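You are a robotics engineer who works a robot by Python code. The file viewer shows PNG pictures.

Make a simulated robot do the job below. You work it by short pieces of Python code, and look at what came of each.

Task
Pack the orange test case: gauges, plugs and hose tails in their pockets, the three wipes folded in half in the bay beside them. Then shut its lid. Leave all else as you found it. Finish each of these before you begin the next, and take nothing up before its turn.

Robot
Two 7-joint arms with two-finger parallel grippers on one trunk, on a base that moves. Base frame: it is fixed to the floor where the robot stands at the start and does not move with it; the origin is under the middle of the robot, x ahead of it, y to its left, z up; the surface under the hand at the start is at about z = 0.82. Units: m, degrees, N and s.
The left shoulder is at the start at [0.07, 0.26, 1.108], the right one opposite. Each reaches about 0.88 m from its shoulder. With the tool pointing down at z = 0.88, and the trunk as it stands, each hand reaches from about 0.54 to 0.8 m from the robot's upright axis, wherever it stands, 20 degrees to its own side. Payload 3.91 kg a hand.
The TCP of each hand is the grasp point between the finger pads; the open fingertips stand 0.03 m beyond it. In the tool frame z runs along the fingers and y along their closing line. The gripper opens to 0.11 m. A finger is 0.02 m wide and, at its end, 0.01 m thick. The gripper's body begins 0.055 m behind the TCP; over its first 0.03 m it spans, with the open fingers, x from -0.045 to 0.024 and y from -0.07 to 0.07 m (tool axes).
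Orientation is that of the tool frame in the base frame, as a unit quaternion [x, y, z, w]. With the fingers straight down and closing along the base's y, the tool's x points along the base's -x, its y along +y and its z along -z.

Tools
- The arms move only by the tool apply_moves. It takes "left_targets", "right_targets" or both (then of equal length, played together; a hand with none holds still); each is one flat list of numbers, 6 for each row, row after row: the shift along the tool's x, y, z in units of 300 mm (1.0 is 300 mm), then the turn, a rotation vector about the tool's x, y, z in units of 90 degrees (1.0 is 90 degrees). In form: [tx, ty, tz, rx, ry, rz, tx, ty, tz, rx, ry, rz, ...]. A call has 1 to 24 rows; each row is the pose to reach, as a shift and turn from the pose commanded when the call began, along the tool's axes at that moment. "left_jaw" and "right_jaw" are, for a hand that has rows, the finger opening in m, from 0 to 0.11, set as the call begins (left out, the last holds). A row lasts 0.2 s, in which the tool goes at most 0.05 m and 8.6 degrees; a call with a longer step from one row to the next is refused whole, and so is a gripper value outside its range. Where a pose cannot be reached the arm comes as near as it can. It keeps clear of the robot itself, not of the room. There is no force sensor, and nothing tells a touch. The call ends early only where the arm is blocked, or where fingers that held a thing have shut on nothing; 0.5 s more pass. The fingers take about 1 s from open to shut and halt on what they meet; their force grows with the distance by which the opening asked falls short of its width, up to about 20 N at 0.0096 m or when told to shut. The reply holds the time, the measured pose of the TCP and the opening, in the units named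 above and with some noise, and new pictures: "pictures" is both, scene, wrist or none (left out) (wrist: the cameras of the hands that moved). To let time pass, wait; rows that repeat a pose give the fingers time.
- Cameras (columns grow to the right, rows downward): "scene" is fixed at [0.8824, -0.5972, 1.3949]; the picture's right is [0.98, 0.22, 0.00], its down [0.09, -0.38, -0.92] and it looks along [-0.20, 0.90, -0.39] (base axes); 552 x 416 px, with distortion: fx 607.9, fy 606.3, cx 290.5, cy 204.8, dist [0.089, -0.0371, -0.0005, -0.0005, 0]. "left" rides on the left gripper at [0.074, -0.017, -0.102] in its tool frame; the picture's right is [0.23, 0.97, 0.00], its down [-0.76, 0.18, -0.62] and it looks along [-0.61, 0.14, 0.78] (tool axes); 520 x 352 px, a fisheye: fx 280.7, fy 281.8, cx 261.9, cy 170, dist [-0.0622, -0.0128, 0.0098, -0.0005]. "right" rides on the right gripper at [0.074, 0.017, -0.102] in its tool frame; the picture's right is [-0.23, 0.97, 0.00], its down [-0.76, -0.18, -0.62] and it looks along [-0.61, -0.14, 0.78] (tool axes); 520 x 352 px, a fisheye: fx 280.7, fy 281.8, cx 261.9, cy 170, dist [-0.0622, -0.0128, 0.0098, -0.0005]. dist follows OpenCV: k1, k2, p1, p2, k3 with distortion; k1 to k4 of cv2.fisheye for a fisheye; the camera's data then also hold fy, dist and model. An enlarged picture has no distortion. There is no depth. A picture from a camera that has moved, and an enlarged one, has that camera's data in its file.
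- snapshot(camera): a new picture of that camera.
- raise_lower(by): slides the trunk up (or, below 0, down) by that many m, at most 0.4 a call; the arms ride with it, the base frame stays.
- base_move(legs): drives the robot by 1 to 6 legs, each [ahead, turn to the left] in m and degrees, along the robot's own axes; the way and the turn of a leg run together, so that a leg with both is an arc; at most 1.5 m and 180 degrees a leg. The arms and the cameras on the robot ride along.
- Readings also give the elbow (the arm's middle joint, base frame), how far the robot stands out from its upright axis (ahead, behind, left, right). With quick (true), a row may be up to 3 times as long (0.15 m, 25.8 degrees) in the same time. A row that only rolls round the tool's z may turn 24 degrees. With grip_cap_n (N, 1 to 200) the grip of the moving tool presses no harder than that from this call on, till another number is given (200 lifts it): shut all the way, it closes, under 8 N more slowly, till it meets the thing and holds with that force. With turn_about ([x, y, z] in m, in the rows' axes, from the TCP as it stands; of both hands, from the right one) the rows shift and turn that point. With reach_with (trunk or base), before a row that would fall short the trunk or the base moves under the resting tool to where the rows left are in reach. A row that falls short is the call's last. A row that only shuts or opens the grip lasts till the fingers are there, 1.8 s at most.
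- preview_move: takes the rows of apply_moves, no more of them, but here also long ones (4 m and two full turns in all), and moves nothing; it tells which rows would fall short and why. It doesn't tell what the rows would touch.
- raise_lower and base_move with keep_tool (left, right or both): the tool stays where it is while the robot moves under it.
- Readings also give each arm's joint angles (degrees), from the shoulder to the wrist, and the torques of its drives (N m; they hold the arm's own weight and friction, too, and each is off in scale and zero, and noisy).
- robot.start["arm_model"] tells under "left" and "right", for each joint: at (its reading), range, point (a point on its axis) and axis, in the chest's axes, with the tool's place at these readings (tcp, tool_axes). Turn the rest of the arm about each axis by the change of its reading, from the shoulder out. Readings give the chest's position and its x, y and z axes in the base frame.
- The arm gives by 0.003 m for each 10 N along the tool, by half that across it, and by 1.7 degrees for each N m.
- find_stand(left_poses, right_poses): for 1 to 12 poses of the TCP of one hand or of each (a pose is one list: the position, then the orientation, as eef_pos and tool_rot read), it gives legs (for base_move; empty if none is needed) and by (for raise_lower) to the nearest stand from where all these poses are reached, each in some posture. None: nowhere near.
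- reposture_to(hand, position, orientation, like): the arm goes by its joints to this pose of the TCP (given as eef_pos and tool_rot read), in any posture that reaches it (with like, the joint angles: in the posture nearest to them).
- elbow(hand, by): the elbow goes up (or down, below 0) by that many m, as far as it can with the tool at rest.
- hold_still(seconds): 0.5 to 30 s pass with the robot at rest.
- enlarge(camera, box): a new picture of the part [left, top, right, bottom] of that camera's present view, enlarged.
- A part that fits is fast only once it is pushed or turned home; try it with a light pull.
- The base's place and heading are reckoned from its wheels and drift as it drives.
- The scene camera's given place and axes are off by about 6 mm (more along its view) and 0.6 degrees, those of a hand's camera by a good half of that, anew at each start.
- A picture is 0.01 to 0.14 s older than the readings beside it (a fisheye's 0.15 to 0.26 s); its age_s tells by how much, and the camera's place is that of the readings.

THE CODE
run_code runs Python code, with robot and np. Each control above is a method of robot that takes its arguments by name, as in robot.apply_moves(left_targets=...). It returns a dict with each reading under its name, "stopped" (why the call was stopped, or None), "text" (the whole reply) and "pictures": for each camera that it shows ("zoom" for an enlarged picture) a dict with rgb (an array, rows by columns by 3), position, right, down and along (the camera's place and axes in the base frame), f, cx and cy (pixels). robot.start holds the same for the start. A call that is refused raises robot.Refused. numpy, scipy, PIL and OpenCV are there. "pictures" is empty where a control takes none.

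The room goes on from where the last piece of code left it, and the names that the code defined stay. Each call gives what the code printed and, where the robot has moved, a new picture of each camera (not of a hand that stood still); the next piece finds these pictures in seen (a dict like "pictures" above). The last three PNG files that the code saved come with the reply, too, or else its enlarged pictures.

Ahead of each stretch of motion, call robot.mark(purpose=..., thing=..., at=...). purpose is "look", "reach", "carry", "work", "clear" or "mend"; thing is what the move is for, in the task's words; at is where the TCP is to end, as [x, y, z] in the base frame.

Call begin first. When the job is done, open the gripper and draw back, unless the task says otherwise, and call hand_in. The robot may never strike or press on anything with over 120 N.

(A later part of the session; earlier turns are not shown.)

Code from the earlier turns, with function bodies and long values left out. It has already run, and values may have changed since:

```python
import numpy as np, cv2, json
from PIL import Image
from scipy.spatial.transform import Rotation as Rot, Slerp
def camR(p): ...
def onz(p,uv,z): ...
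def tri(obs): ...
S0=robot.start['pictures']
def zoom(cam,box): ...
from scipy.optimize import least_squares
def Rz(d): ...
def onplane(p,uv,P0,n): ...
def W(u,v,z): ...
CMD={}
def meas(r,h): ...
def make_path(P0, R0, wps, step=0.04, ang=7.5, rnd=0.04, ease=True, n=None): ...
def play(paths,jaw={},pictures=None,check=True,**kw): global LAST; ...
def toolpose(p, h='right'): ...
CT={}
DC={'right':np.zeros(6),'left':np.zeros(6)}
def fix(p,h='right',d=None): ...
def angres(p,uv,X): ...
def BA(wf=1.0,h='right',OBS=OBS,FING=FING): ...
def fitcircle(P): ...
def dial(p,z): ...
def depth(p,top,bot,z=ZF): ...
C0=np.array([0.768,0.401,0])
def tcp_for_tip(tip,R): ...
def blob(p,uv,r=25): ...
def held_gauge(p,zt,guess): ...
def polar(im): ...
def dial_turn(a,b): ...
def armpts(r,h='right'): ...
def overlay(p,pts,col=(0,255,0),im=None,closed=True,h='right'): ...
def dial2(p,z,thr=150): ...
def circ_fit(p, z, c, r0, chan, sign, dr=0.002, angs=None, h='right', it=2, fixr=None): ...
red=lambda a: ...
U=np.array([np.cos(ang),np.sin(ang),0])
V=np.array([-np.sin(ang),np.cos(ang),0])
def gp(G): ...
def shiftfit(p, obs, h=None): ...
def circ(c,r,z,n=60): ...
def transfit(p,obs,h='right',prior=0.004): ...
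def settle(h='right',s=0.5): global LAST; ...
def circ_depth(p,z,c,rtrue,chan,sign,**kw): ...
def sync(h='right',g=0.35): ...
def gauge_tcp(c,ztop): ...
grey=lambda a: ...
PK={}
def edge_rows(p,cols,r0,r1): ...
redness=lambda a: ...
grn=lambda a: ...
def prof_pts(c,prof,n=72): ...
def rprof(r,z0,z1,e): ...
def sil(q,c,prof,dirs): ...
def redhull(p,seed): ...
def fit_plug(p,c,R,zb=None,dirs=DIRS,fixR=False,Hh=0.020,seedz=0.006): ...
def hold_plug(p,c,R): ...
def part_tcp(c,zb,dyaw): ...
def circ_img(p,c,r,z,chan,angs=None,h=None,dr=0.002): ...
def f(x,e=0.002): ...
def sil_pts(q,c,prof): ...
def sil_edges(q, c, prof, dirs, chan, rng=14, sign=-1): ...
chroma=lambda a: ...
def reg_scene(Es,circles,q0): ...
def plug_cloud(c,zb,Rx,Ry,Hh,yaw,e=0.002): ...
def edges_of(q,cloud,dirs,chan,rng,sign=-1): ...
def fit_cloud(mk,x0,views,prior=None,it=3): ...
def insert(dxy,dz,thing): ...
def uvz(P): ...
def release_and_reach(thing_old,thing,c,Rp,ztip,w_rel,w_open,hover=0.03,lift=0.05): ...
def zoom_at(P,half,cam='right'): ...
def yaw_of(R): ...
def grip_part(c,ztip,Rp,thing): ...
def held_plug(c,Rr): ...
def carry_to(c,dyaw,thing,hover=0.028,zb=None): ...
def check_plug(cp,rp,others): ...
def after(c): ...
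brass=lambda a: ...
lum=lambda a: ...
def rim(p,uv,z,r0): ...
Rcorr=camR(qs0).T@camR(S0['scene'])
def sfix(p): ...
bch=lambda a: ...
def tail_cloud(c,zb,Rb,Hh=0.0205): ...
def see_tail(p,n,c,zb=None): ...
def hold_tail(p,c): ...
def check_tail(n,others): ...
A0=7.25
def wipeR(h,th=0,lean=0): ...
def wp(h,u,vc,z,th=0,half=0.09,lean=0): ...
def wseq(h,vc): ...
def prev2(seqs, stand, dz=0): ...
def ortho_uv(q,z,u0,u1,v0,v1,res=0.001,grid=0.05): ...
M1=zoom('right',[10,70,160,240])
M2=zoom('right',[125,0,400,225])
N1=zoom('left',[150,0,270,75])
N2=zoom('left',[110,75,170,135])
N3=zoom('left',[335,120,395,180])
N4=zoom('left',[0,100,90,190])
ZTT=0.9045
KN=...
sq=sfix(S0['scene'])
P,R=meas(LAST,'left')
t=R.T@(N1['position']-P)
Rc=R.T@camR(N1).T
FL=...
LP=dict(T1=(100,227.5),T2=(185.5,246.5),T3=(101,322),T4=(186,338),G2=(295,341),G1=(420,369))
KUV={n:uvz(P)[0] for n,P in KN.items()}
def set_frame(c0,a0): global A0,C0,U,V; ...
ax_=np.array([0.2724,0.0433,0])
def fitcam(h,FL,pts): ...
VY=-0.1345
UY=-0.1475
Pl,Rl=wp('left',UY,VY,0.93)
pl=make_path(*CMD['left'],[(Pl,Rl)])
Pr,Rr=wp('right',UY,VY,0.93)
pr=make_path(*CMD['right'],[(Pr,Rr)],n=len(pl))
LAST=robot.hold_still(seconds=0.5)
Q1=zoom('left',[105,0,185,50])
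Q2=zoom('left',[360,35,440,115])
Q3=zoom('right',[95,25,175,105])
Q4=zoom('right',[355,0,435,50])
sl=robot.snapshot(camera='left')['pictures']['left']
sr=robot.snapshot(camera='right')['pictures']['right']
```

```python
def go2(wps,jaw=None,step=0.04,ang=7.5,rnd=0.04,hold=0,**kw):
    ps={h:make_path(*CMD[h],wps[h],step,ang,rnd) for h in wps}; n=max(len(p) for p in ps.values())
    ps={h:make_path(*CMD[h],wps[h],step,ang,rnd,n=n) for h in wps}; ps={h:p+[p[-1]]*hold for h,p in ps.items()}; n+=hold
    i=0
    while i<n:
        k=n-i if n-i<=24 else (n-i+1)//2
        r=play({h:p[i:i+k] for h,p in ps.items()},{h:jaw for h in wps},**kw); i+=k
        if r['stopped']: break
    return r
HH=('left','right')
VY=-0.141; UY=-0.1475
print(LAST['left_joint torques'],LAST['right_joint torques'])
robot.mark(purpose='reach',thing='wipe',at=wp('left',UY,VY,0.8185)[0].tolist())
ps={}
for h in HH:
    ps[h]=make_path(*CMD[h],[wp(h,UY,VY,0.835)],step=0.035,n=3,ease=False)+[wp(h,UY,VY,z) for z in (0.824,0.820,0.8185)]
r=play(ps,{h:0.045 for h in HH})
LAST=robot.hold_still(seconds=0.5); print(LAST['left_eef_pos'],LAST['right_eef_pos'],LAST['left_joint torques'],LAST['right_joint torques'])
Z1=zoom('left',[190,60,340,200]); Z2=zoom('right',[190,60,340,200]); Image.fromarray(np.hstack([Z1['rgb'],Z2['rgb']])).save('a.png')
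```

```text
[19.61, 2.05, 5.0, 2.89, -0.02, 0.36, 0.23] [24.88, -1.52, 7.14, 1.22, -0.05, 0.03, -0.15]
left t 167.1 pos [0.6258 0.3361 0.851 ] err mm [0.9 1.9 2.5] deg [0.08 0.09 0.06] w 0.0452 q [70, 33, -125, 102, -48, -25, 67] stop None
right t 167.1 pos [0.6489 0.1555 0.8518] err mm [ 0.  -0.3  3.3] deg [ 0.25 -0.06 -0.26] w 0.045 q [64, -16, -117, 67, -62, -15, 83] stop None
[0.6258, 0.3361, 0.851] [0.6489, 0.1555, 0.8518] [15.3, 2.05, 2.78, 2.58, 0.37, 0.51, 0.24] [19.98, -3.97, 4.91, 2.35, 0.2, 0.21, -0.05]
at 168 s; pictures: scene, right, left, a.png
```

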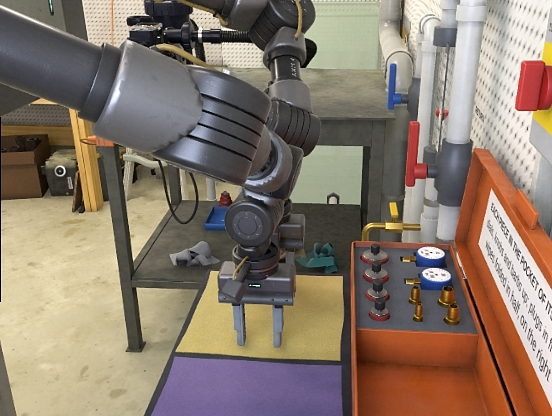

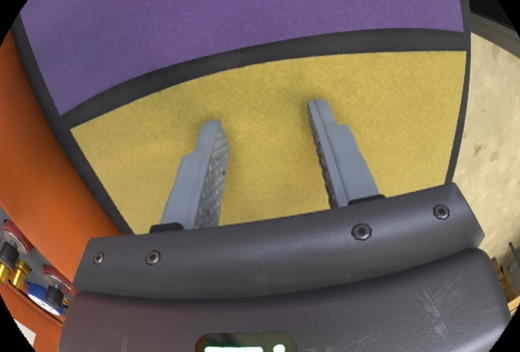

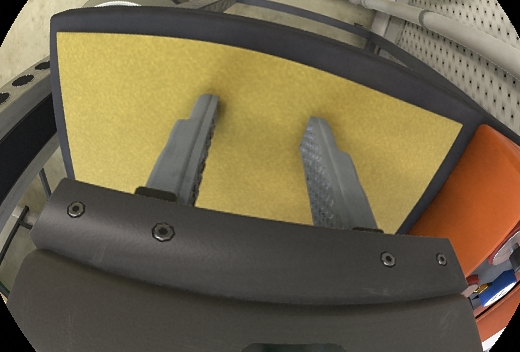

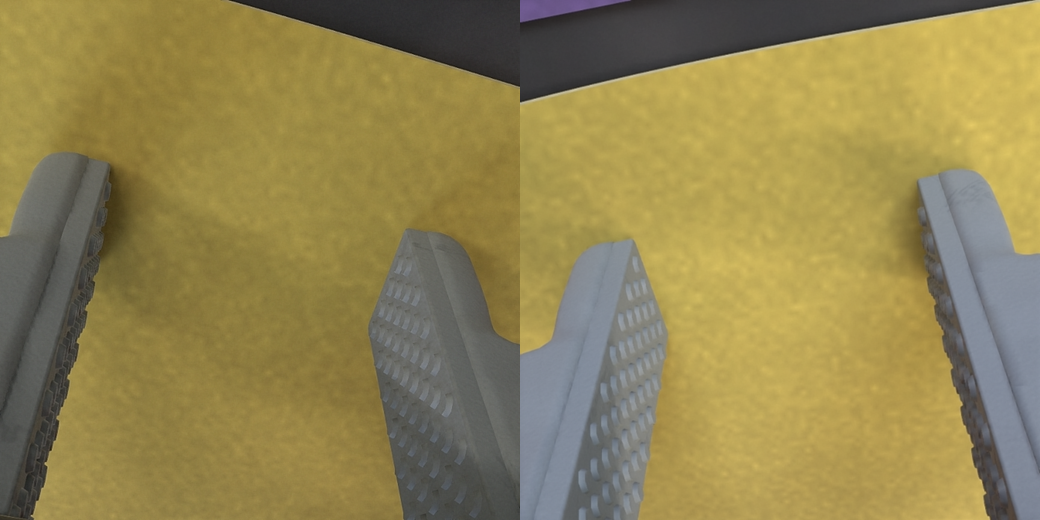

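```python
robot.mark(purpose='work',thing='wipe',at=CMD['left'][0].tolist())
r=play({h:[CMD[h]] for h in HH},{h:0.0 for h in HH})
LAST=robot.hold_still(seconds=0.5); print(LAST['left_width'],LAST['right_width'])
Z1=zoom('left',[170,20,360,200]); Z2=zoom('right',[170,20,360,200]); Image.fromarray(np.hstack([Z1['rgb'],Z2['rgb']])).save('a.png')
Z3=zoom('scene',[160,250,360,400]); Image.fromarray(Z3['rgb']).save('b.png')
```

```text
left t 172.8 pos [0.6258 0.3353 0.851 ] err mm [0.9 1.1 2.5] deg [ 0.16  0.01 -0.1 ] w 0.0029 q [70, 33, -125, 103, -48, -26, 68] stop None
right t 172.8 pos [0.6482 0.1558 0.8518] err mm [-0.7 -0.   3.3] deg [ 0.   0.  -0.1] w 0.0026 q [64, -16, -117, 67, -62, -15, 83] stop None
0.0029 0.0026
at 173 s; pictures: scene, right, left, a.png, b.png
```

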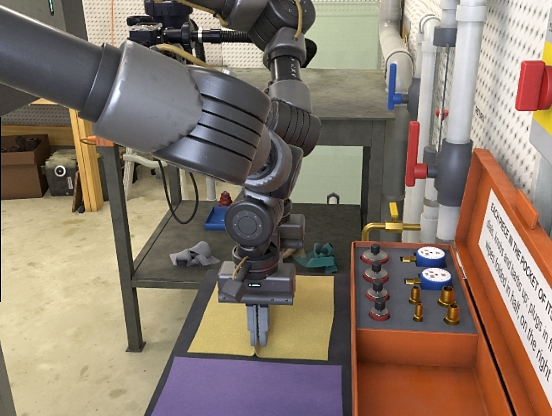

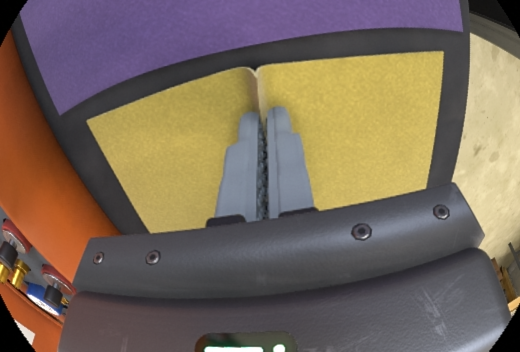

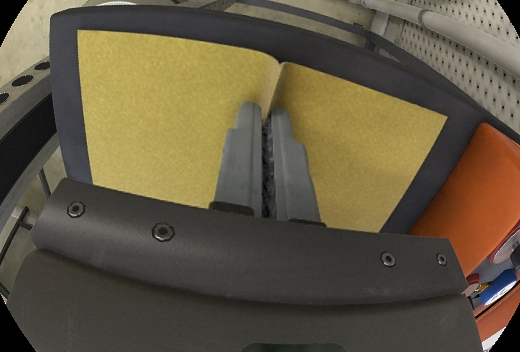

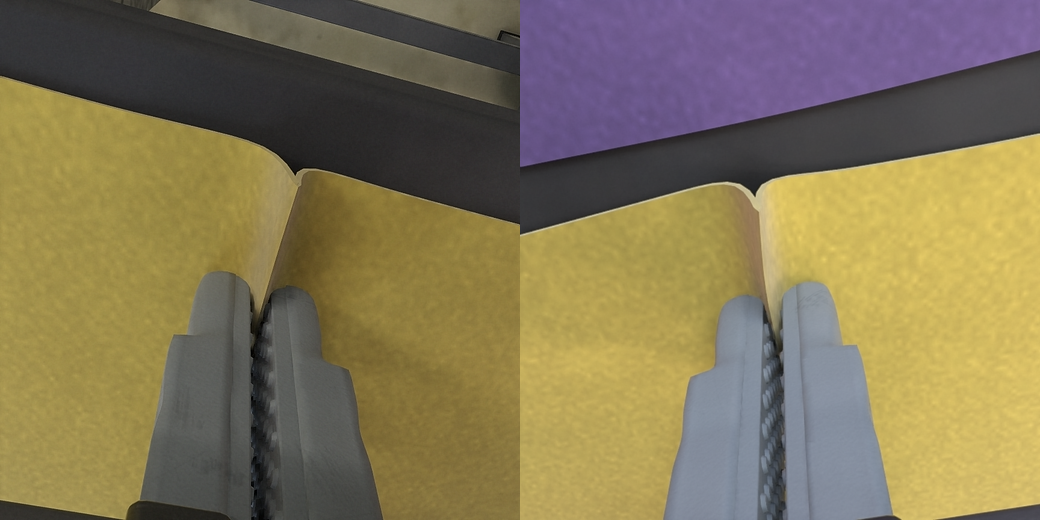

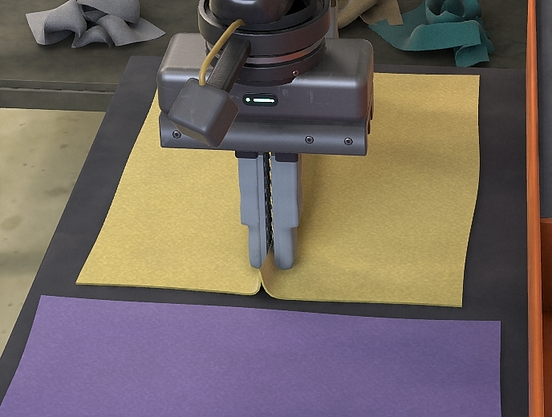

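```python
robot.mark(purpose='work',thing='wipe',at=wp('left',UY,VY,1.0)[0].tolist())
r=go2({h:[wp(h,UY,VY,1.0)] for h in HH},step=0.03)
LAST=robot.hold_still(seconds=0.8); print(LAST['left_width'],LAST['right_width'])
Z3=zoom('scene',[180,180,360,340]); Image.fromarray(Z3['rgb']).save('b.png')
```

```text
left t 175.4 pos [0.6251 0.336  1.0292] err mm [ 0.2  1.8 -0.8] deg [ 0.08  0.09 -0.1 ] w 0.0026 q [93, 37, -120, 129, -66, -15, 90] stop None
right t 175.4 pos [0.6488 0.1555 1.0303] err mm [-0.1 -0.3  0.3] deg [ 0.01 -0.16 -0.1 ] w 0.0025 q [87, -14, -108, 94, -73, -4, 105] stop None
0.0026 0.0025
at 177 s; pictures: scene, right, left, b.png
```

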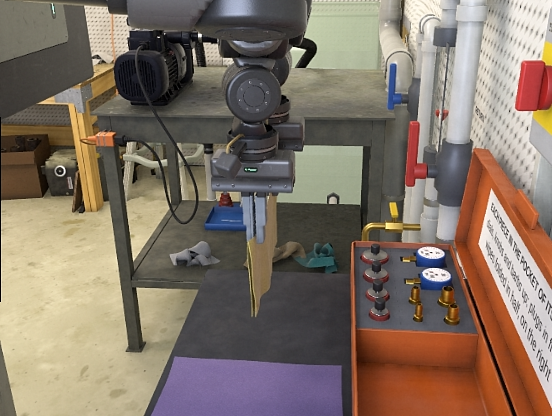

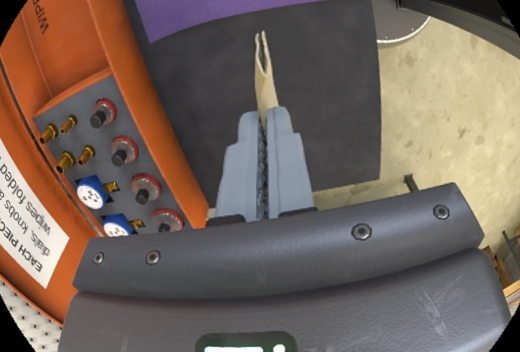

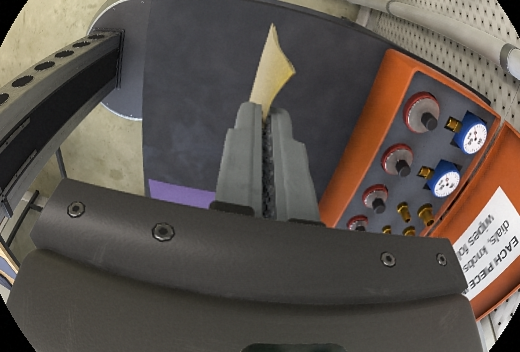

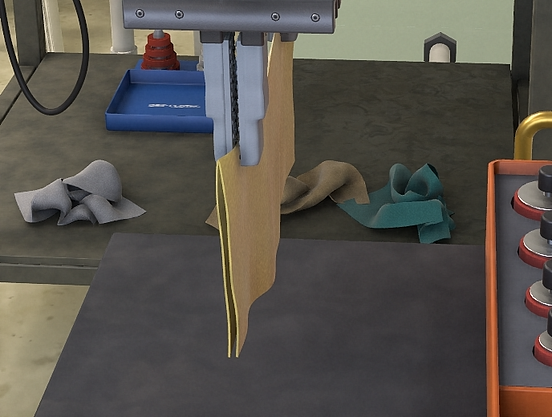

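```python
def sfix(p):
    q=dict(p); Rr=Rz(A0-7.25); Rn=Rr@Rcorr@camR(p).T; q['right'],q['down'],q['along']=Rn.T
    q['position']=Rr@(np.array(p['position'])-[0.768,0.401,0])+C0; return q
sr=robot.snapshot(camera='right')['pictures']['right']; sl=robot.snapshot(camera='left')['pictures']['left']
X_,e=tri([(sfix(Z3),(233,357)),(fix(sr),(260.5,33))]); print('right bottom',uvz(X_),e)
X2_,e=tri([(sfix(Z3),(218,161)),(fix(sr),(265,72))]); print('right top',uvz(X2_),e)
print('left bottom',uvz(onz(fix(sl,'left'),[(273,23)],X_[2])),'left top',uvz(onz(fix(sl,'left'),[(294,72)],X2_[2])))
print('divider',uvz(onz(fix(sr),[(113,68),(36,113)],0.880)))
```

```text
right bottom [[-0.1495 -0.2607  0.8898]] [0.0011, 0.0011]
right top [[-0.1523 -0.2653  1.0152]] [0.0029, 0.0029]
left bottom [[-0.1466 -0.0141  0.8898]] left top [[-0.1425 -0.016   1.0152]]
divider [[ 8.000e-04 -2.727e-01  8.800e-01]
 [ 1.538e-01 -2.713e-01  8.800e-01]]
at 177 s; pictures: none, as the robot has not moved
```

```python
VB=-0.418
robot.mark(purpose='carry',thing='wipe',at=wp('left',0.148,VB,0.945,30)[0].tolist())
r=go2({h:[wp(h,-0.07,VB+0.03,1.02,10),wp(h,0.07,VB,1.015,24),wp(h,0.135,VB,0.985,30),wp(h,0.147,VB,0.945,30)] for h in HH},step=0.03,rnd=0.06)
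LAST=robot.hold_still(seconds=0.8); print(LAST['left_width'],LAST['right_width'])
for h in HH: print(uvz(armpts(LAST,h)[3:6]))
```

```text
left t 181.0 pos [0.939  0.0978 0.9697] err mm [ 0.2  1.  -1.3] deg [-0.04  0.09 -0.01] w 0.0026 q [79, -11, -120, 49, -50, -18, 67] stop None
right t 181.0 pos [ 0.9627 -0.0827  0.9706] err mm [-0.  -1.1 -0.4] deg [0.19 0.19 0.06] w 0.0025 q [82, 20, -119, 74, -39, -23, 51] stop None
0.0026 0.0025
[[-0.1026 -0.1469  1.3134]
 [ 0.0199 -0.3174  1.2099]
 [ 0.0374 -0.327   1.1349]]
[[-0.1181 -0.6698  1.3333]
 [ 0.0218 -0.5285  1.2099]
 [ 0.0371 -0.5095  1.1363]]
at 182 s; pictures: scene, right, left
```

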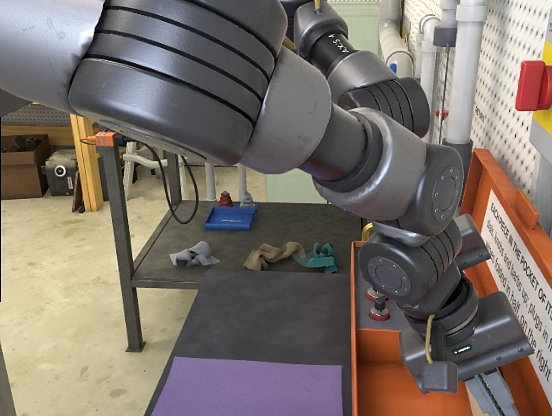

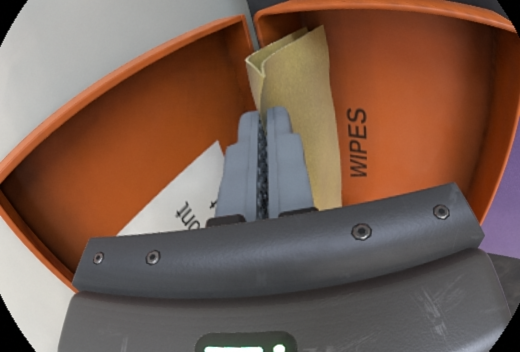

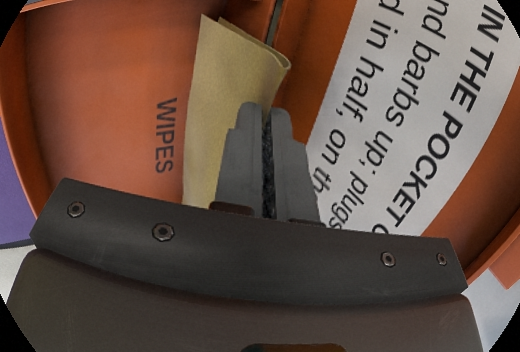

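```python
Z1=zoom('left',[170,0,320,130]); Z2=zoom('right',[220,0,370,130]); Image.fromarray(np.hstack([Z1['rgb'],Z2['rgb']])).save('a.png')
sr=robot.snapshot(camera='right')['pictures']['right']; sl=robot.snapshot(camera='left')['pictures']['left']
for z in (0.835,0.84,0.85): print(z,'right',uvz(onz(fix(sr),[(324,25),(306,27),(341,205)],z)).tolist(),'left',uvz(onz(fix(sl,'left'),[(201,14),(220,17),(183,205)],z)).tolist())
print('rim right',uvz(onz(fix(sr),[(256,12),(400,4),(517,28)],0.888)))
```

```text
0.835 right [[0.1466, -0.5385, 0.835], [0.1626, -0.5374, 0.835], [0.149, -0.3321, 0.835]] left [[0.1445, -0.2931, 0.835], [0.1611, -0.2947, 0.835], [0.1486, -0.5057, 0.835]]
0.84 right [[0.1449, -0.5395, 0.84], [0.1605, -0.5384, 0.84], [0.1471, -0.338, 0.84]] left [[0.1427, -0.2923, 0.84], [0.1589, -0.2939, 0.84], [0.1467, -0.4998, 0.84]]
0.85 right [[0.1413, -0.5415, 0.85], [0.1561, -0.5405, 0.85], [0.1434, -0.3497, 0.85]] left [[0.1391, -0.2908, 0.85], [0.1546, -0.2922, 0.85], [0.143, -0.4882, 0.85]]
rim right [[ 0.1725 -0.5624  0.888 ]
 [ 0.0797 -0.5632  0.888 ]
 [ 0.0048 -0.5627  0.888 ]]
at 182 s; pictures: a.png
```

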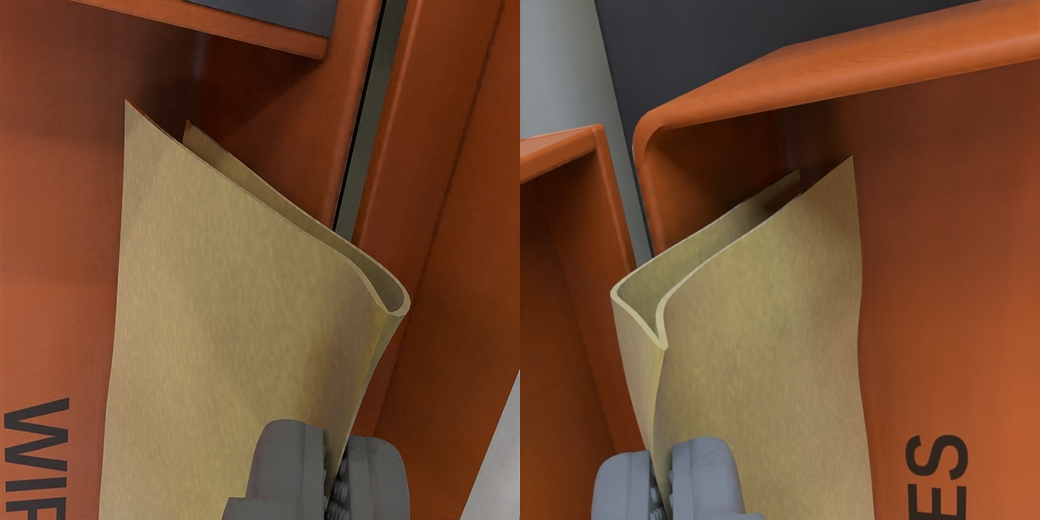

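```python
def lay(dz=0.0,du=0.0):
    pts=[(0.142,0.933,30),(0.130,0.924,29),(0.116,0.913,27),(0.102,0.899,24),(0.088,0.884,20),(0.075,0.869,16),(0.063,0.855,13),(0.053,0.843,10),(0.047,0.835,8.5),(0.045,0.832,8)]
    robot.mark(purpose='carry',thing='wipe',at=wp('left',0.045+du,VB,0.832+dz,8)[0].tolist())
    return play({h:[wp(h,u+du,VB,z+dz,th) for u,z,th in pts] for h in HH})
r=lay()
LAST=robot.hold_still(seconds=0.6)
Z1=zoom('left',[200,0,460,220]); Z2=zoom('right',[60,0,330,220]); Image.fromarray(np.hstack([Z1['rgb'],Z2['rgb']])).save('a.png')
```

```text
left t 184.8 pos [0.8492 0.0857 0.8605] err mm [ 0.8  1.  -1.2] deg [ 0.29 -0.11 -0.06] w 0.0027 q [66, -18, -121, 29, -55, 1, 57] stop None
right t 184.8 pos [ 0.872  -0.0944  0.8612] err mm [-0.4 -0.7 -0.5] deg [ 0.03 -0.04  0.16] w 0.0025 q [73, 15, -120, 64, -47, -7, 51] stop None
at 185 s; pictures: scene, right, left, a.png
```

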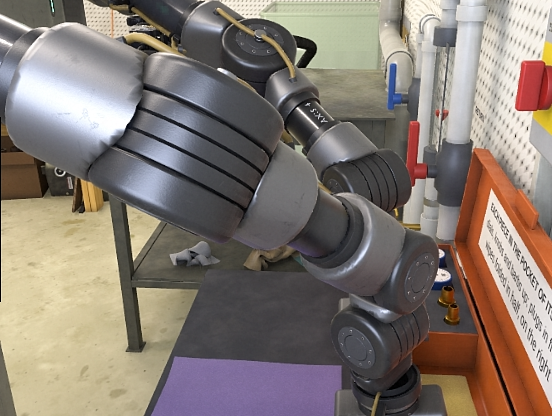

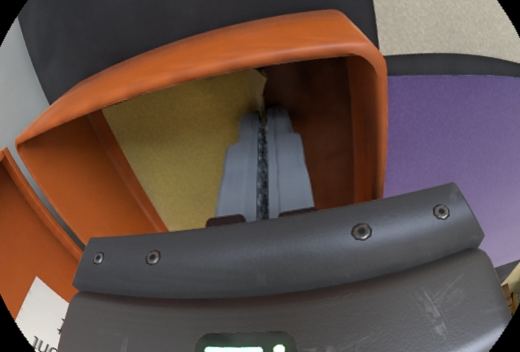

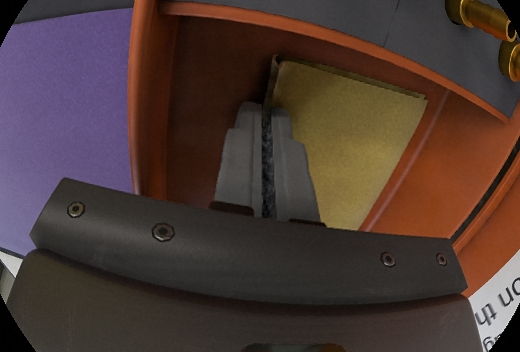

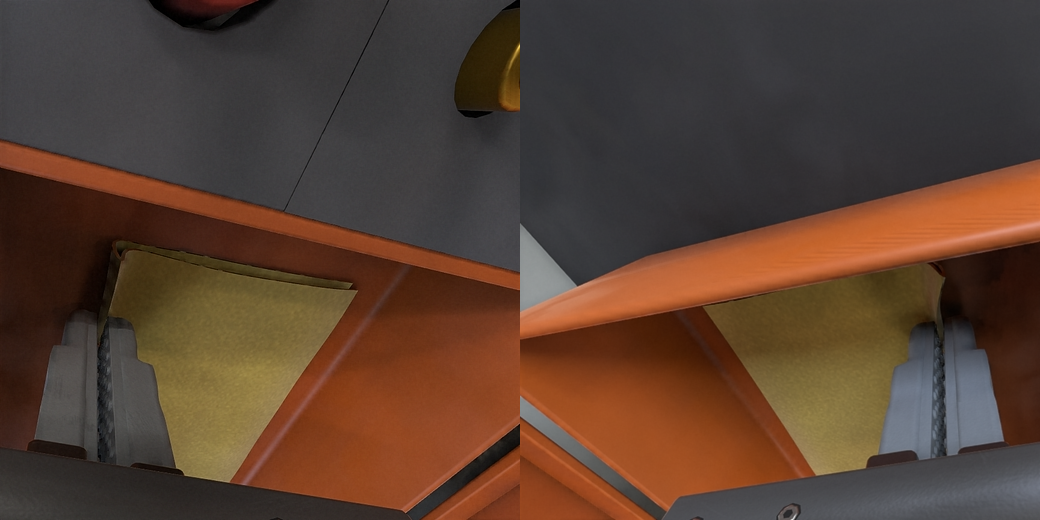

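```python
def let_go(dz=0.0,du=0.0):
    robot.mark(purpose='clear',thing='wipe',at=wp('left',0.03,VB,0.93)[0].tolist())
    play({h:[CMD[h]] for h in HH},{h:0.02 for h in HH})
    r=play({h:[wp(h,u+du,VB,z+dz,th) for u,z,th in [(0.042,0.838,6),(0.037,0.85,3),(0.034,0.875,1),(0.032,0.905,0),(0.022,0.928,0),(0.010,0.935,0)]] for h in HH})
    return r
r=let_go()
LAST=robot.hold_still(seconds=0.6); sync('left'); sync('right')
def bay_view(z=0.826):
    Z1=zoom('left',[240,0,460,230]); Z2=zoom('right',[70,0,290,230]); Image.fromarray(np.hstack([Z1['rgb'],Z2['rgb']])).save('a.png')
    Image.fromarray(np.hstack([ortho_uv(fix(Z1,'left'),z,-0.02,0.2,-0.58,-0.25,res=0.00065),ortho_uv(fix(Z2,'right'),z,-0.02,0.2,-0.58,-0.25,res=0.00065)])).save('b.png')
bay_view()
```

```text
left t 186.0 pos [0.8492 0.0861 0.8605] err mm [ 0.8  1.4 -1.2] deg [ 0.29 -0.11 -0.06] w 0.0198 q [66, -18, -121, 29, -55, 1, 57] stop None
right t 186.0 pos [ 0.8725 -0.0945  0.8613] err mm [ 0.1 -0.8 -0.4] deg [-0.05  0.03  0.08] w 0.0205 q [73, 15, -120, 64, -47, -7, 51] stop None
left t 187.6 pos [0.8189 0.0822 0.9646] err mm [ 1.   1.6 -0.4] deg [ 0.02 -0.32 -0.1 ] w 0.0196 q [79, -9, -110, 56, -69, 0, 69] stop None
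right t 187.6 pos [ 0.8417 -0.099   0.9655] err mm [-0.1 -1.2  0.5] deg [ 0.01 -0.16  0.06] w 0.0205 q [84, 20, -116, 81, -61, -1, 60] stop None
at 188 s; pictures: scene, right, left, a.png, b.png
```

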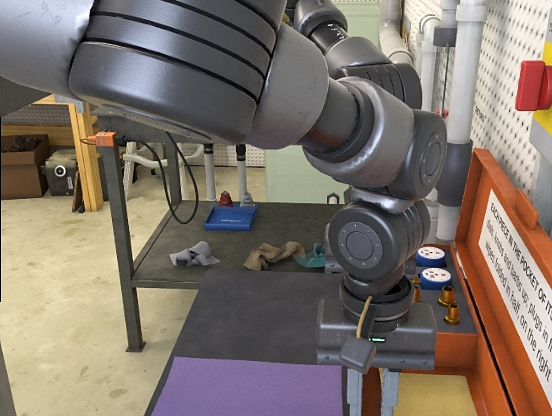

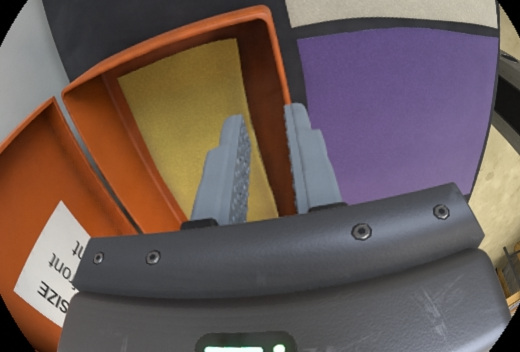

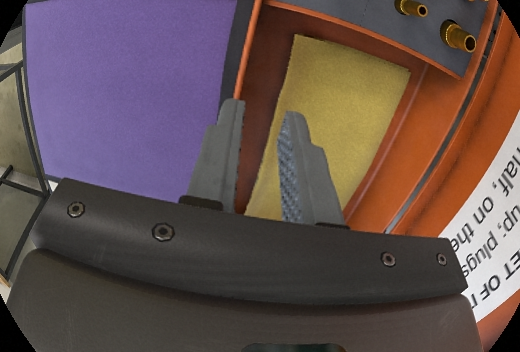

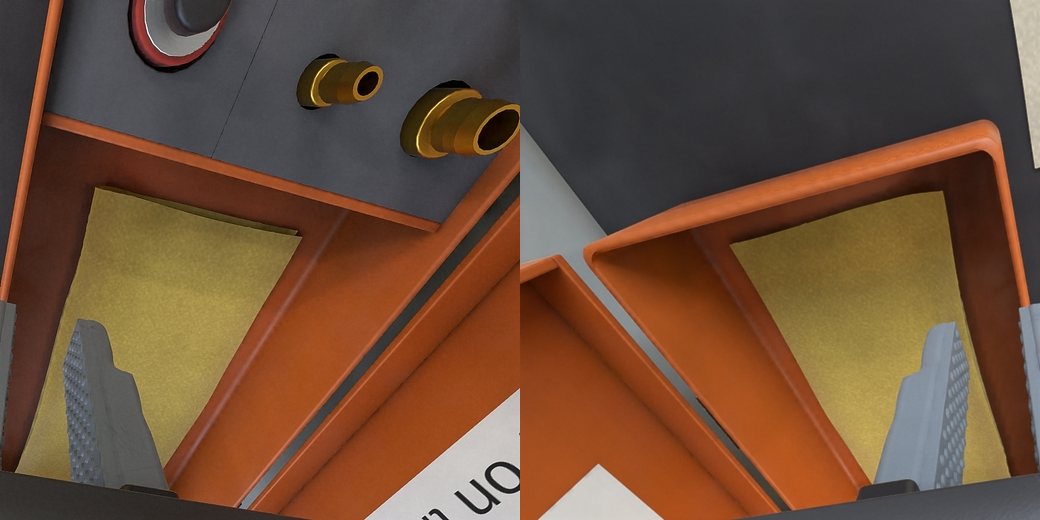

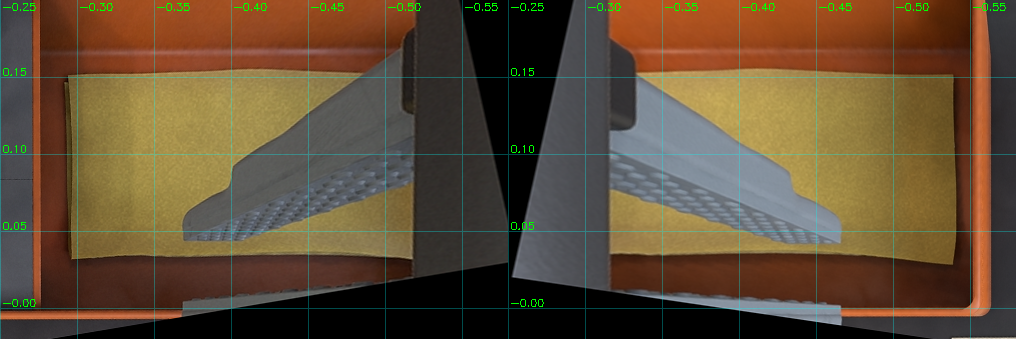

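```python
sr=robot.snapshot(camera='right')['pictures']['right']; sl=robot.snapshot(camera='left')['pictures']['left']
def edges_uv(q,col,u0,u1,v0,v1,z=0.819):
    im=ortho_uv(q,z,u0,u1,v0,v1,res=0.001,grid=0).astype(float); return im,col(im)
pur=lambda a:(a[:,:,2]-a[:,:,1]>22)&(a[:,:,0]>a[:,:,1]+5)
ims=[]
for q in (fix(sl,'left'),fix(sr,'right')):
    im,m=edges_uv(q,pur,-0.30,0.0,-0.56,-0.24); ims.append(ortho_uv(q,0.819,-0.30,0.0,-0.56,-0.24,res=0.0007))
    for v in (-0.31,-0.49):
        k=np.nonzero(m[:,int((-0.24-v)*1000)])[0]; print('v',v,'u',(-k.min()/1000,-k.max()/1000) if len(k) else None)
    k=np.nonzero(m[147])[0]; print('mid v',-0.24-k.min()/1000,-0.24-k.max()/1000)
Image.fromarray(np.hstack(ims)).save('a.png')
```

```text
v -0.31 u (np.float64(-0.022), np.float64(-0.27))
v -0.49 u (np.float64(-0.041), np.float64(-0.272))
mid v -0.285 -0.5229999999999999
v -0.31 u (np.float64(-0.058), np.float64(-0.267))
v -0.49 u (np.float64(-0.022), np.float64(-0.271))
mid v -0.31 -0.526
at 188 s; pictures: a.png
```

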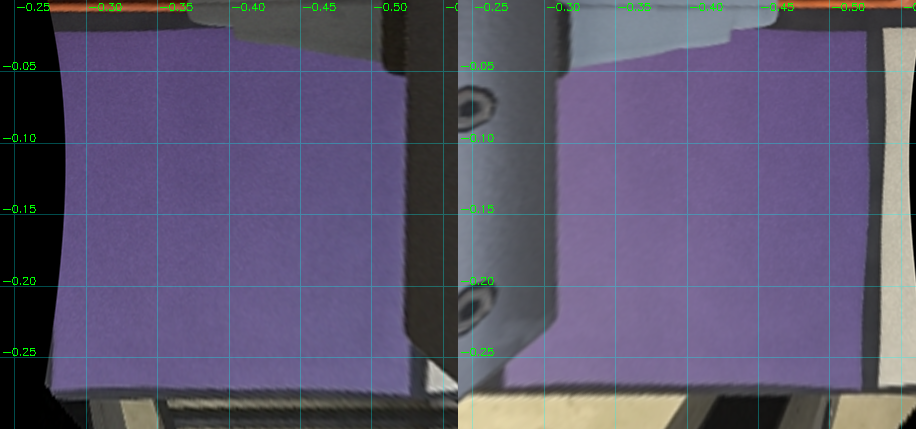

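```python
def pinch(uc,vc,via=None,zp=0.819):
    robot.mark(purpose='reach',thing='wipe',at=wp('left',uc,vc,zp)[0].tolist())
    wps={h:([wp(h,*via)] if via else [])+[wp(h,uc,vc,0.836)] for h in HH}
    n=max(len(make_path(*CMD[h],wps[h],0.035,7.5,0.06)) for h in HH)
    ps={h:make_path(*CMD[h],wps[h],0.035,7.5,0.06,n=n)+[wp(h,uc,vc,z) for z in (0.825,0.8205,zp)] for h in HH}
    r=play(ps,{h:0.045 for h in HH})
    dz=[r[h+'_eef_pos'][2]-CMD[h][0][2] for h in HH]; print('press mm',np.round(np.array(dz)*1000,1))
    return r,dz
def close_and_lift(uc,vc,zl=1.0):
    robot.mark(purpose='work',thing='wipe',at=wp('left',uc,vc,zl)[0].tolist())
    r=play({h:[CMD[h]] for h in HH},{h:0.0 for h in HH})
    assert all(0.0012<r[h+'_width']<0.008 for h in HH)
    return go2({h:[wp(h,uc,vc,zl)] for h in HH},step=0.03)
UP,VP=-0.1465,-0.401
r,dz=pinch(UP,VP,via=(UP+0.01,VP,0.915))
assert min(dz)>0.0012
r=close_and_lift(UP,VP)
LAST=robot.hold_still(seconds=0.6)
Z1=zoom('left',[210,0,330,130]); Z2=zoom('right',[200,0,320,130]); Image.fromarray(np.hstack([Z1['rgb'],Z2['rgb']])).save('a.png')
```

```text
left t 190.7 pos [0.6614 0.078  0.8511] err mm [0.9 1.4 2.1] deg [ 0.09 -0.08 -0.26] w 0.0443 q [65, -4, -115, 79, -63, -21, 86] stop None
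right t 190.7 pos [ 0.6848 -0.1013  0.8517] err mm [0.4 0.5 2.7] deg [-0.08 -0.09  0.06] w 0.0445 q [69, 22, -122, 98, -53, -24, 71] stop None
press mm [2.1 2.7]
left t 195.9 pos [0.6605 0.0771 0.851 ] err mm [-0.   0.5  2. ] deg [ 0.16  0.01 -0.26] w 0.0027 q [65, -4, -115, 79, -63, -21, 86] stop None
right t 195.9 pos [ 0.6842 -0.1009  0.8517] err mm [-0.2  0.9  2.7] deg [-0.01  0.16  0.23] w 0.0027 q [69, 22, -122, 98, -53, -24, 71] stop None
left t 198.0 pos [0.6616 0.0773 1.0292] err mm [ 1.1  0.7 -0.8] deg [ 0.16  0.01 -0.1 ] w 0.0025 q [90, -4, -112, 106, -69, -6, 110] stop None
right t 198.0 pos [ 0.6848 -0.1012  1.0303] err mm [0.4 0.6 0.3] deg [-0.16 -0.01  0.23] w 0.0026 q [90, 26, -114, 124, -70, -13, 94] stop None
at 200 s; pictures: scene, right, left, a.png
```

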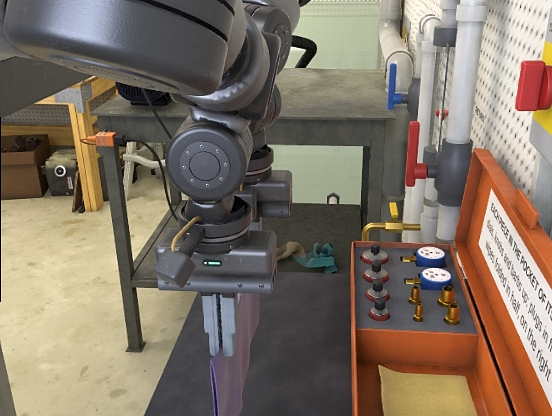

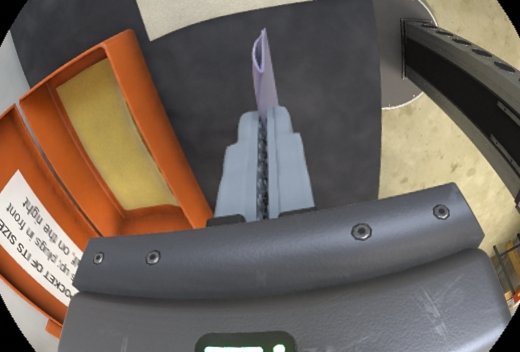

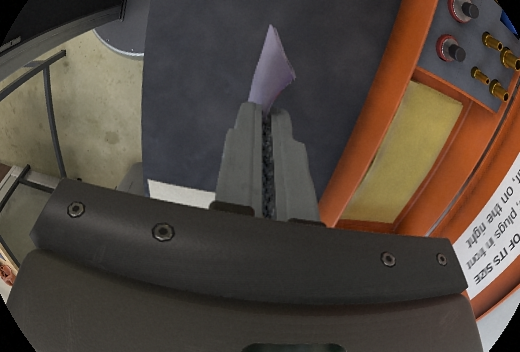

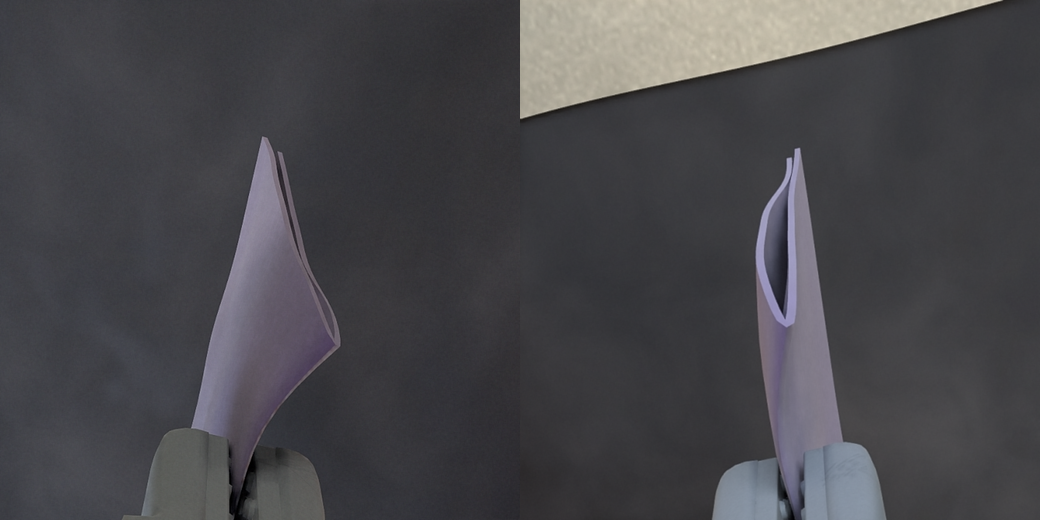

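```python
def to_bay(first,dz,du):
    robot.mark(purpose='carry',thing='wipe',at=wp('left',0.045+du,VB,0.832+dz,8)[0].tolist())
    return go2({h:[wp(h,*first),wp(h,0.07,VB,1.015,24),wp(h,0.135+du,VB,0.985,30),wp(h,0.147+du,VB,0.945+dz,30)] for h in HH},step=0.03,rnd=0.06)
r=to_bay((-0.07,VB+0.005,1.02,10),0.005,-0.003)
LAST=robot.hold_still(seconds=0.6)
r=lay(0.005,-0.003)
LAST=robot.hold_still(seconds=0.5)
Z1=zoom('left',[200,0,460,220]); Z2=zoom('right',[60,0,330,220]); Image.fromarray(np.hstack([Z1['rgb'],Z2['rgb']])).save('a.png')
```

```text
left t 202.6 pos [0.937  0.0975 0.9747] err mm [ 1.2  1.1 -1.3] deg [ 0.09  0.02 -0.14] w 0.0025 q [80, -11, -120, 51, -50, -18, 68] stop None
right t 202.6 pos [ 0.9601 -0.0816  0.9758] err mm [ 0.4  0.4 -0.2] deg [-0.03 -0.06 -0.01] w 0.0026 q [82, 20, -117, 76, -41, -24, 51] stop None
left t 206.7 pos [0.8464 0.085  0.8658] err mm [ 1.   0.7 -0.9] deg [ 0.19  0.29 -0.15] w 0.0025 q [68, -16, -120, 33, -55, 0, 59] stop None
right t 206.7 pos [ 0.8698 -0.0943  0.8664] err mm [ 0.4 -0.2 -0.3] deg [0.03 0.12 0.  ] w 0.0025 q [73, 16, -118, 65, -48, -8, 50] stop None
at 207 s; pictures: scene, right, left, a.png
```

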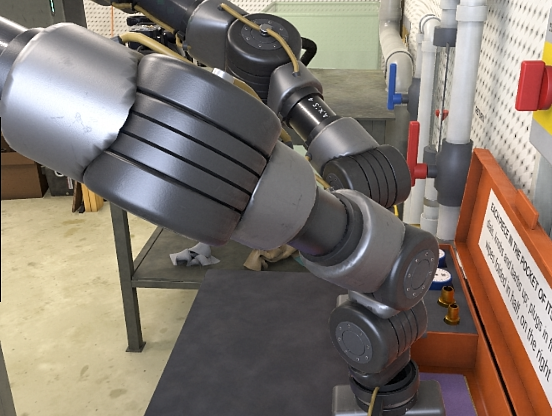

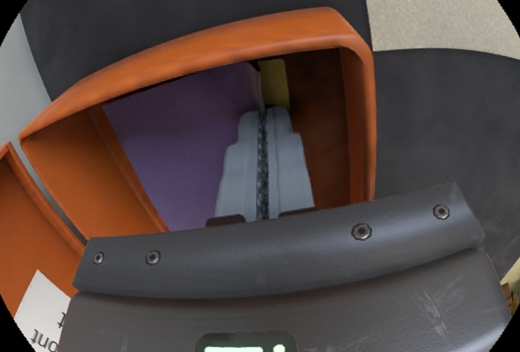

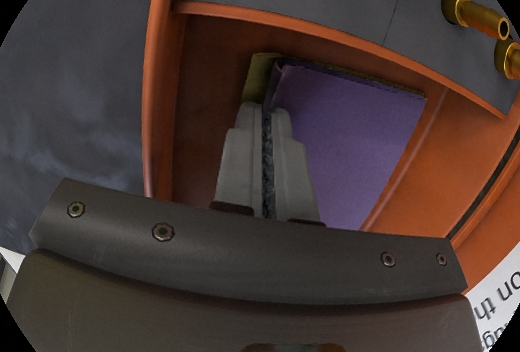

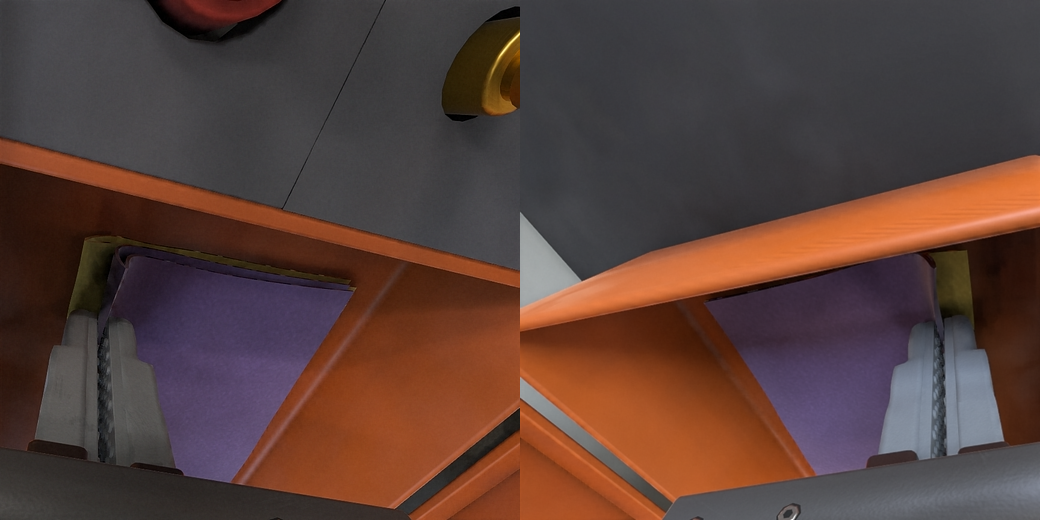

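```python
r=let_go(0.005,-0.003)
LAST=robot.hold_still(seconds=0.6); sync('left'); sync('right')
bay_view(0.83)
BASE=np.array(LAST['robot x, y, heading']); print(BASE)
UW,VW=-0.1465,-0.662
for hd in (-8,-12,-16,-20,-24):
    s1={h:[wp(h,UW,VW,0.9),wp(h,UW,VW,0.819),wp(h,UW,VW,1.0)] for h in HH}
    s2={h:s1[h]+[wp(h,-0.07,VB-0.03,1.02,10),wp(h,0.07,VB,1.015,24),wp(h,0.144,VB,0.955,30),wp(h,0.085,VB,0.894,20),wp(h,0.042,VB,0.842,8),wp(h,0.03,VB,0.93,0)] for h in HH}
    print(hd,prev2(s1,(BASE[0],BASE[1],hd))[:140],'|',prev2(s2,(BASE[0],BASE[1],hd))[:200])
```

```text
left t 207.9 pos [0.8469 0.0858 0.8656] err mm [ 1.5  1.5 -1.1] deg [ 0.2   0.13 -0.15] w 0.0195 q [68, -16, -120, 33, -55, 0, 59] stop None
right t 207.9 pos [ 0.8703 -0.0945  0.8664] err mm [ 0.9 -0.4 -0.3] deg [0.03 0.12 0.  ] w 0.0195 q [73, 16, -118, 65, -48, -8, 50] stop None
left t 209.5 pos [0.8166 0.0813 0.9694] err mm [ 1.7  1.1 -0.6] deg [ 0.   0.  -0.1] w 0.0195 q [79, -8, -107, 56, -71, -1, 68] stop None
right t 209.5 pos [ 0.8393 -0.0978  0.9702] err mm [0.5 0.4 0.2] deg [0.   0.   0.06] w 0.0195 q [84, 21, -114, 82, -63, -2, 60] stop None
[0.2721 0.0434 5.8   ]
-8 left hand would fall short: row 1, 2, 3 (row 1: the arm would meet the robot's body; short by 0.052 m and 4.0 degrees; no clear posture reac | left hand would fall short: row 1, 2, 3 (row 1: the arm would meet the robot's body; short by 0.052 m and 4.0 degrees; another posture of the arm reaches the last pose; with reach_with the robot looks
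-12 left hand would fall short: row 1, 2, 3 (row 1: the arm would meet the robot's body; short by 0.011 m and 1.0 degrees; another posture of th | left hand would fall short: row 1, 2, 3 (row 1: the arm would meet the robot's body; short by 0.011 m and 1.0 degrees; another posture of the arm reaches the last pose; with reach_with the robot looks
-16 left hand would fall short: row 2 (row 2: the arm would meet the robot's body; short by 0.023 m and 0.0 degrees; another posture of the arm  | left hand would fall short: row 2 (row 2: the arm would meet the robot's body; short by 0.023 m and 0.0 degrees; another posture of the arm reaches the last pose; with reach_with the robot looks for a
-20 every row is in reach | right hand would fall short: row 6, 8, 9 (row 6: joint 2 at its end (1 is at the shoulder); short by 0.011 m and 1.0 degrees; no clear posture reaches the last pose from here; it does with the base 0.
-24 every row is in reach | right hand would fall short: row 6, 7, 8, 9 (row 6: joint 2 at its end (1 is at the shoulder); short by 0.044 m and 3.0 degrees; no clear posture reaches the last pose from here; it does with the base
at 210 s; pictures: scene, right, left, a.png, b.png
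```

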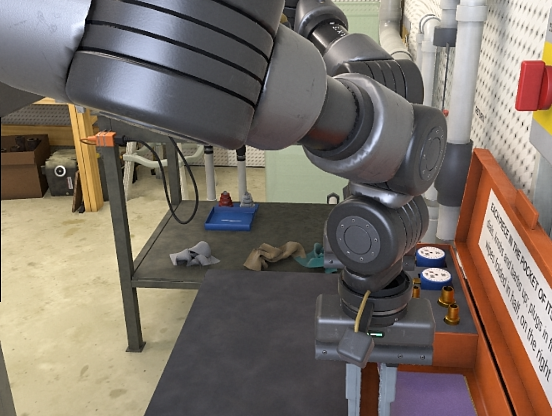

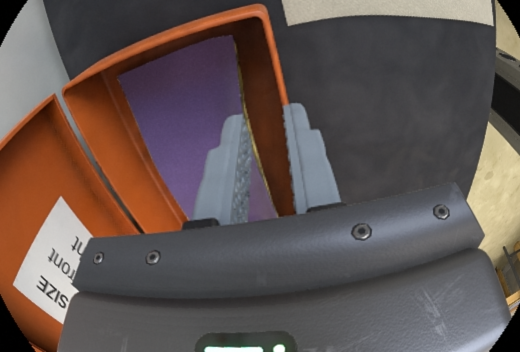

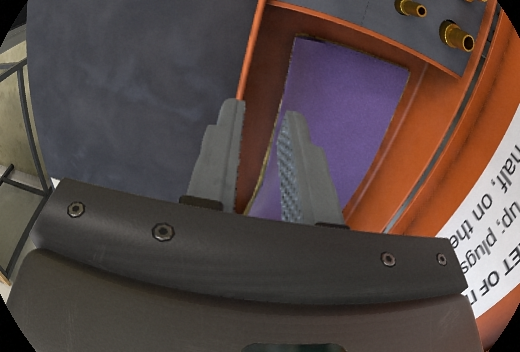

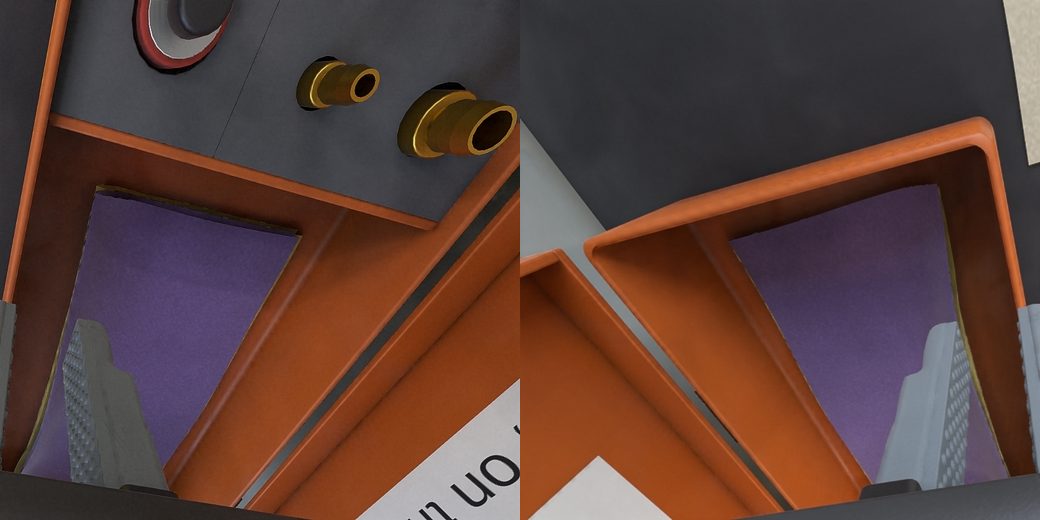

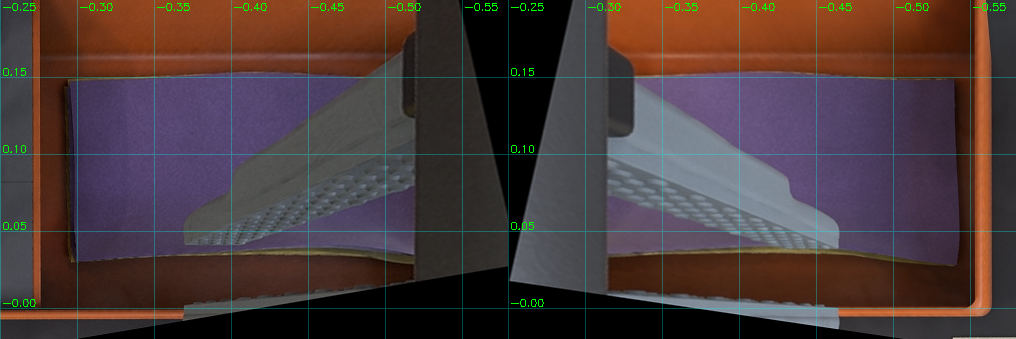

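```python
s2={h:[wp(h,UW,VW,0.9),wp(h,UW,VW,0.819),wp(h,UW,VW,1.0),wp(h,-0.07,VB-0.03,1.02,10),wp(h,0.07,VB,1.015,24),wp(h,0.144,VB,0.955,30),wp(h,0.085,VB,0.894,20),wp(h,0.042,VB,0.842,8),wp(h,0.03,VB,0.93,0)] for h in HH}
for dz in (-0.05,-0.1,-0.15):
    for hd in (-14,-17,-20):
        print(dz,hd,prev2(s2,(BASE[0],BASE[1],hd),dz)[:150])
```

```text
-0.05 -14 left hand would fall short: row 2 (row 2: the arm would meet the robot's body; short by 0.008 m and 0.0 degrees; another posture of the arm reaches th
-0.05 -17 every row is in reach
-0.05 -20 right hand would fall short: row 8, 9 (row 8: joint 2 at its end (1 is at the shoulder); short by 0.039 m and 8.0 degrees; no clear posture reaches th
-0.1 -14 every row is in reach
-0.1 -17 every row is in reach
-0.1 -20 right hand would fall short: row 8, 9 (row 8: joint 2 at its end (1 is at the shoulder); short by 0.005 m and 1.0 degrees; no clear posture reaches th
-0.15 -14 every row is in reach
-0.15 -17 every row is in reach
-0.15 -20 right hand would fall short: row 9 (row 9: joint 2 at its end (1 is at the shoulder); short by 0.025 m and 2.0 degrees; no clear posture reaches the l
at 210 s; pictures: scene
```

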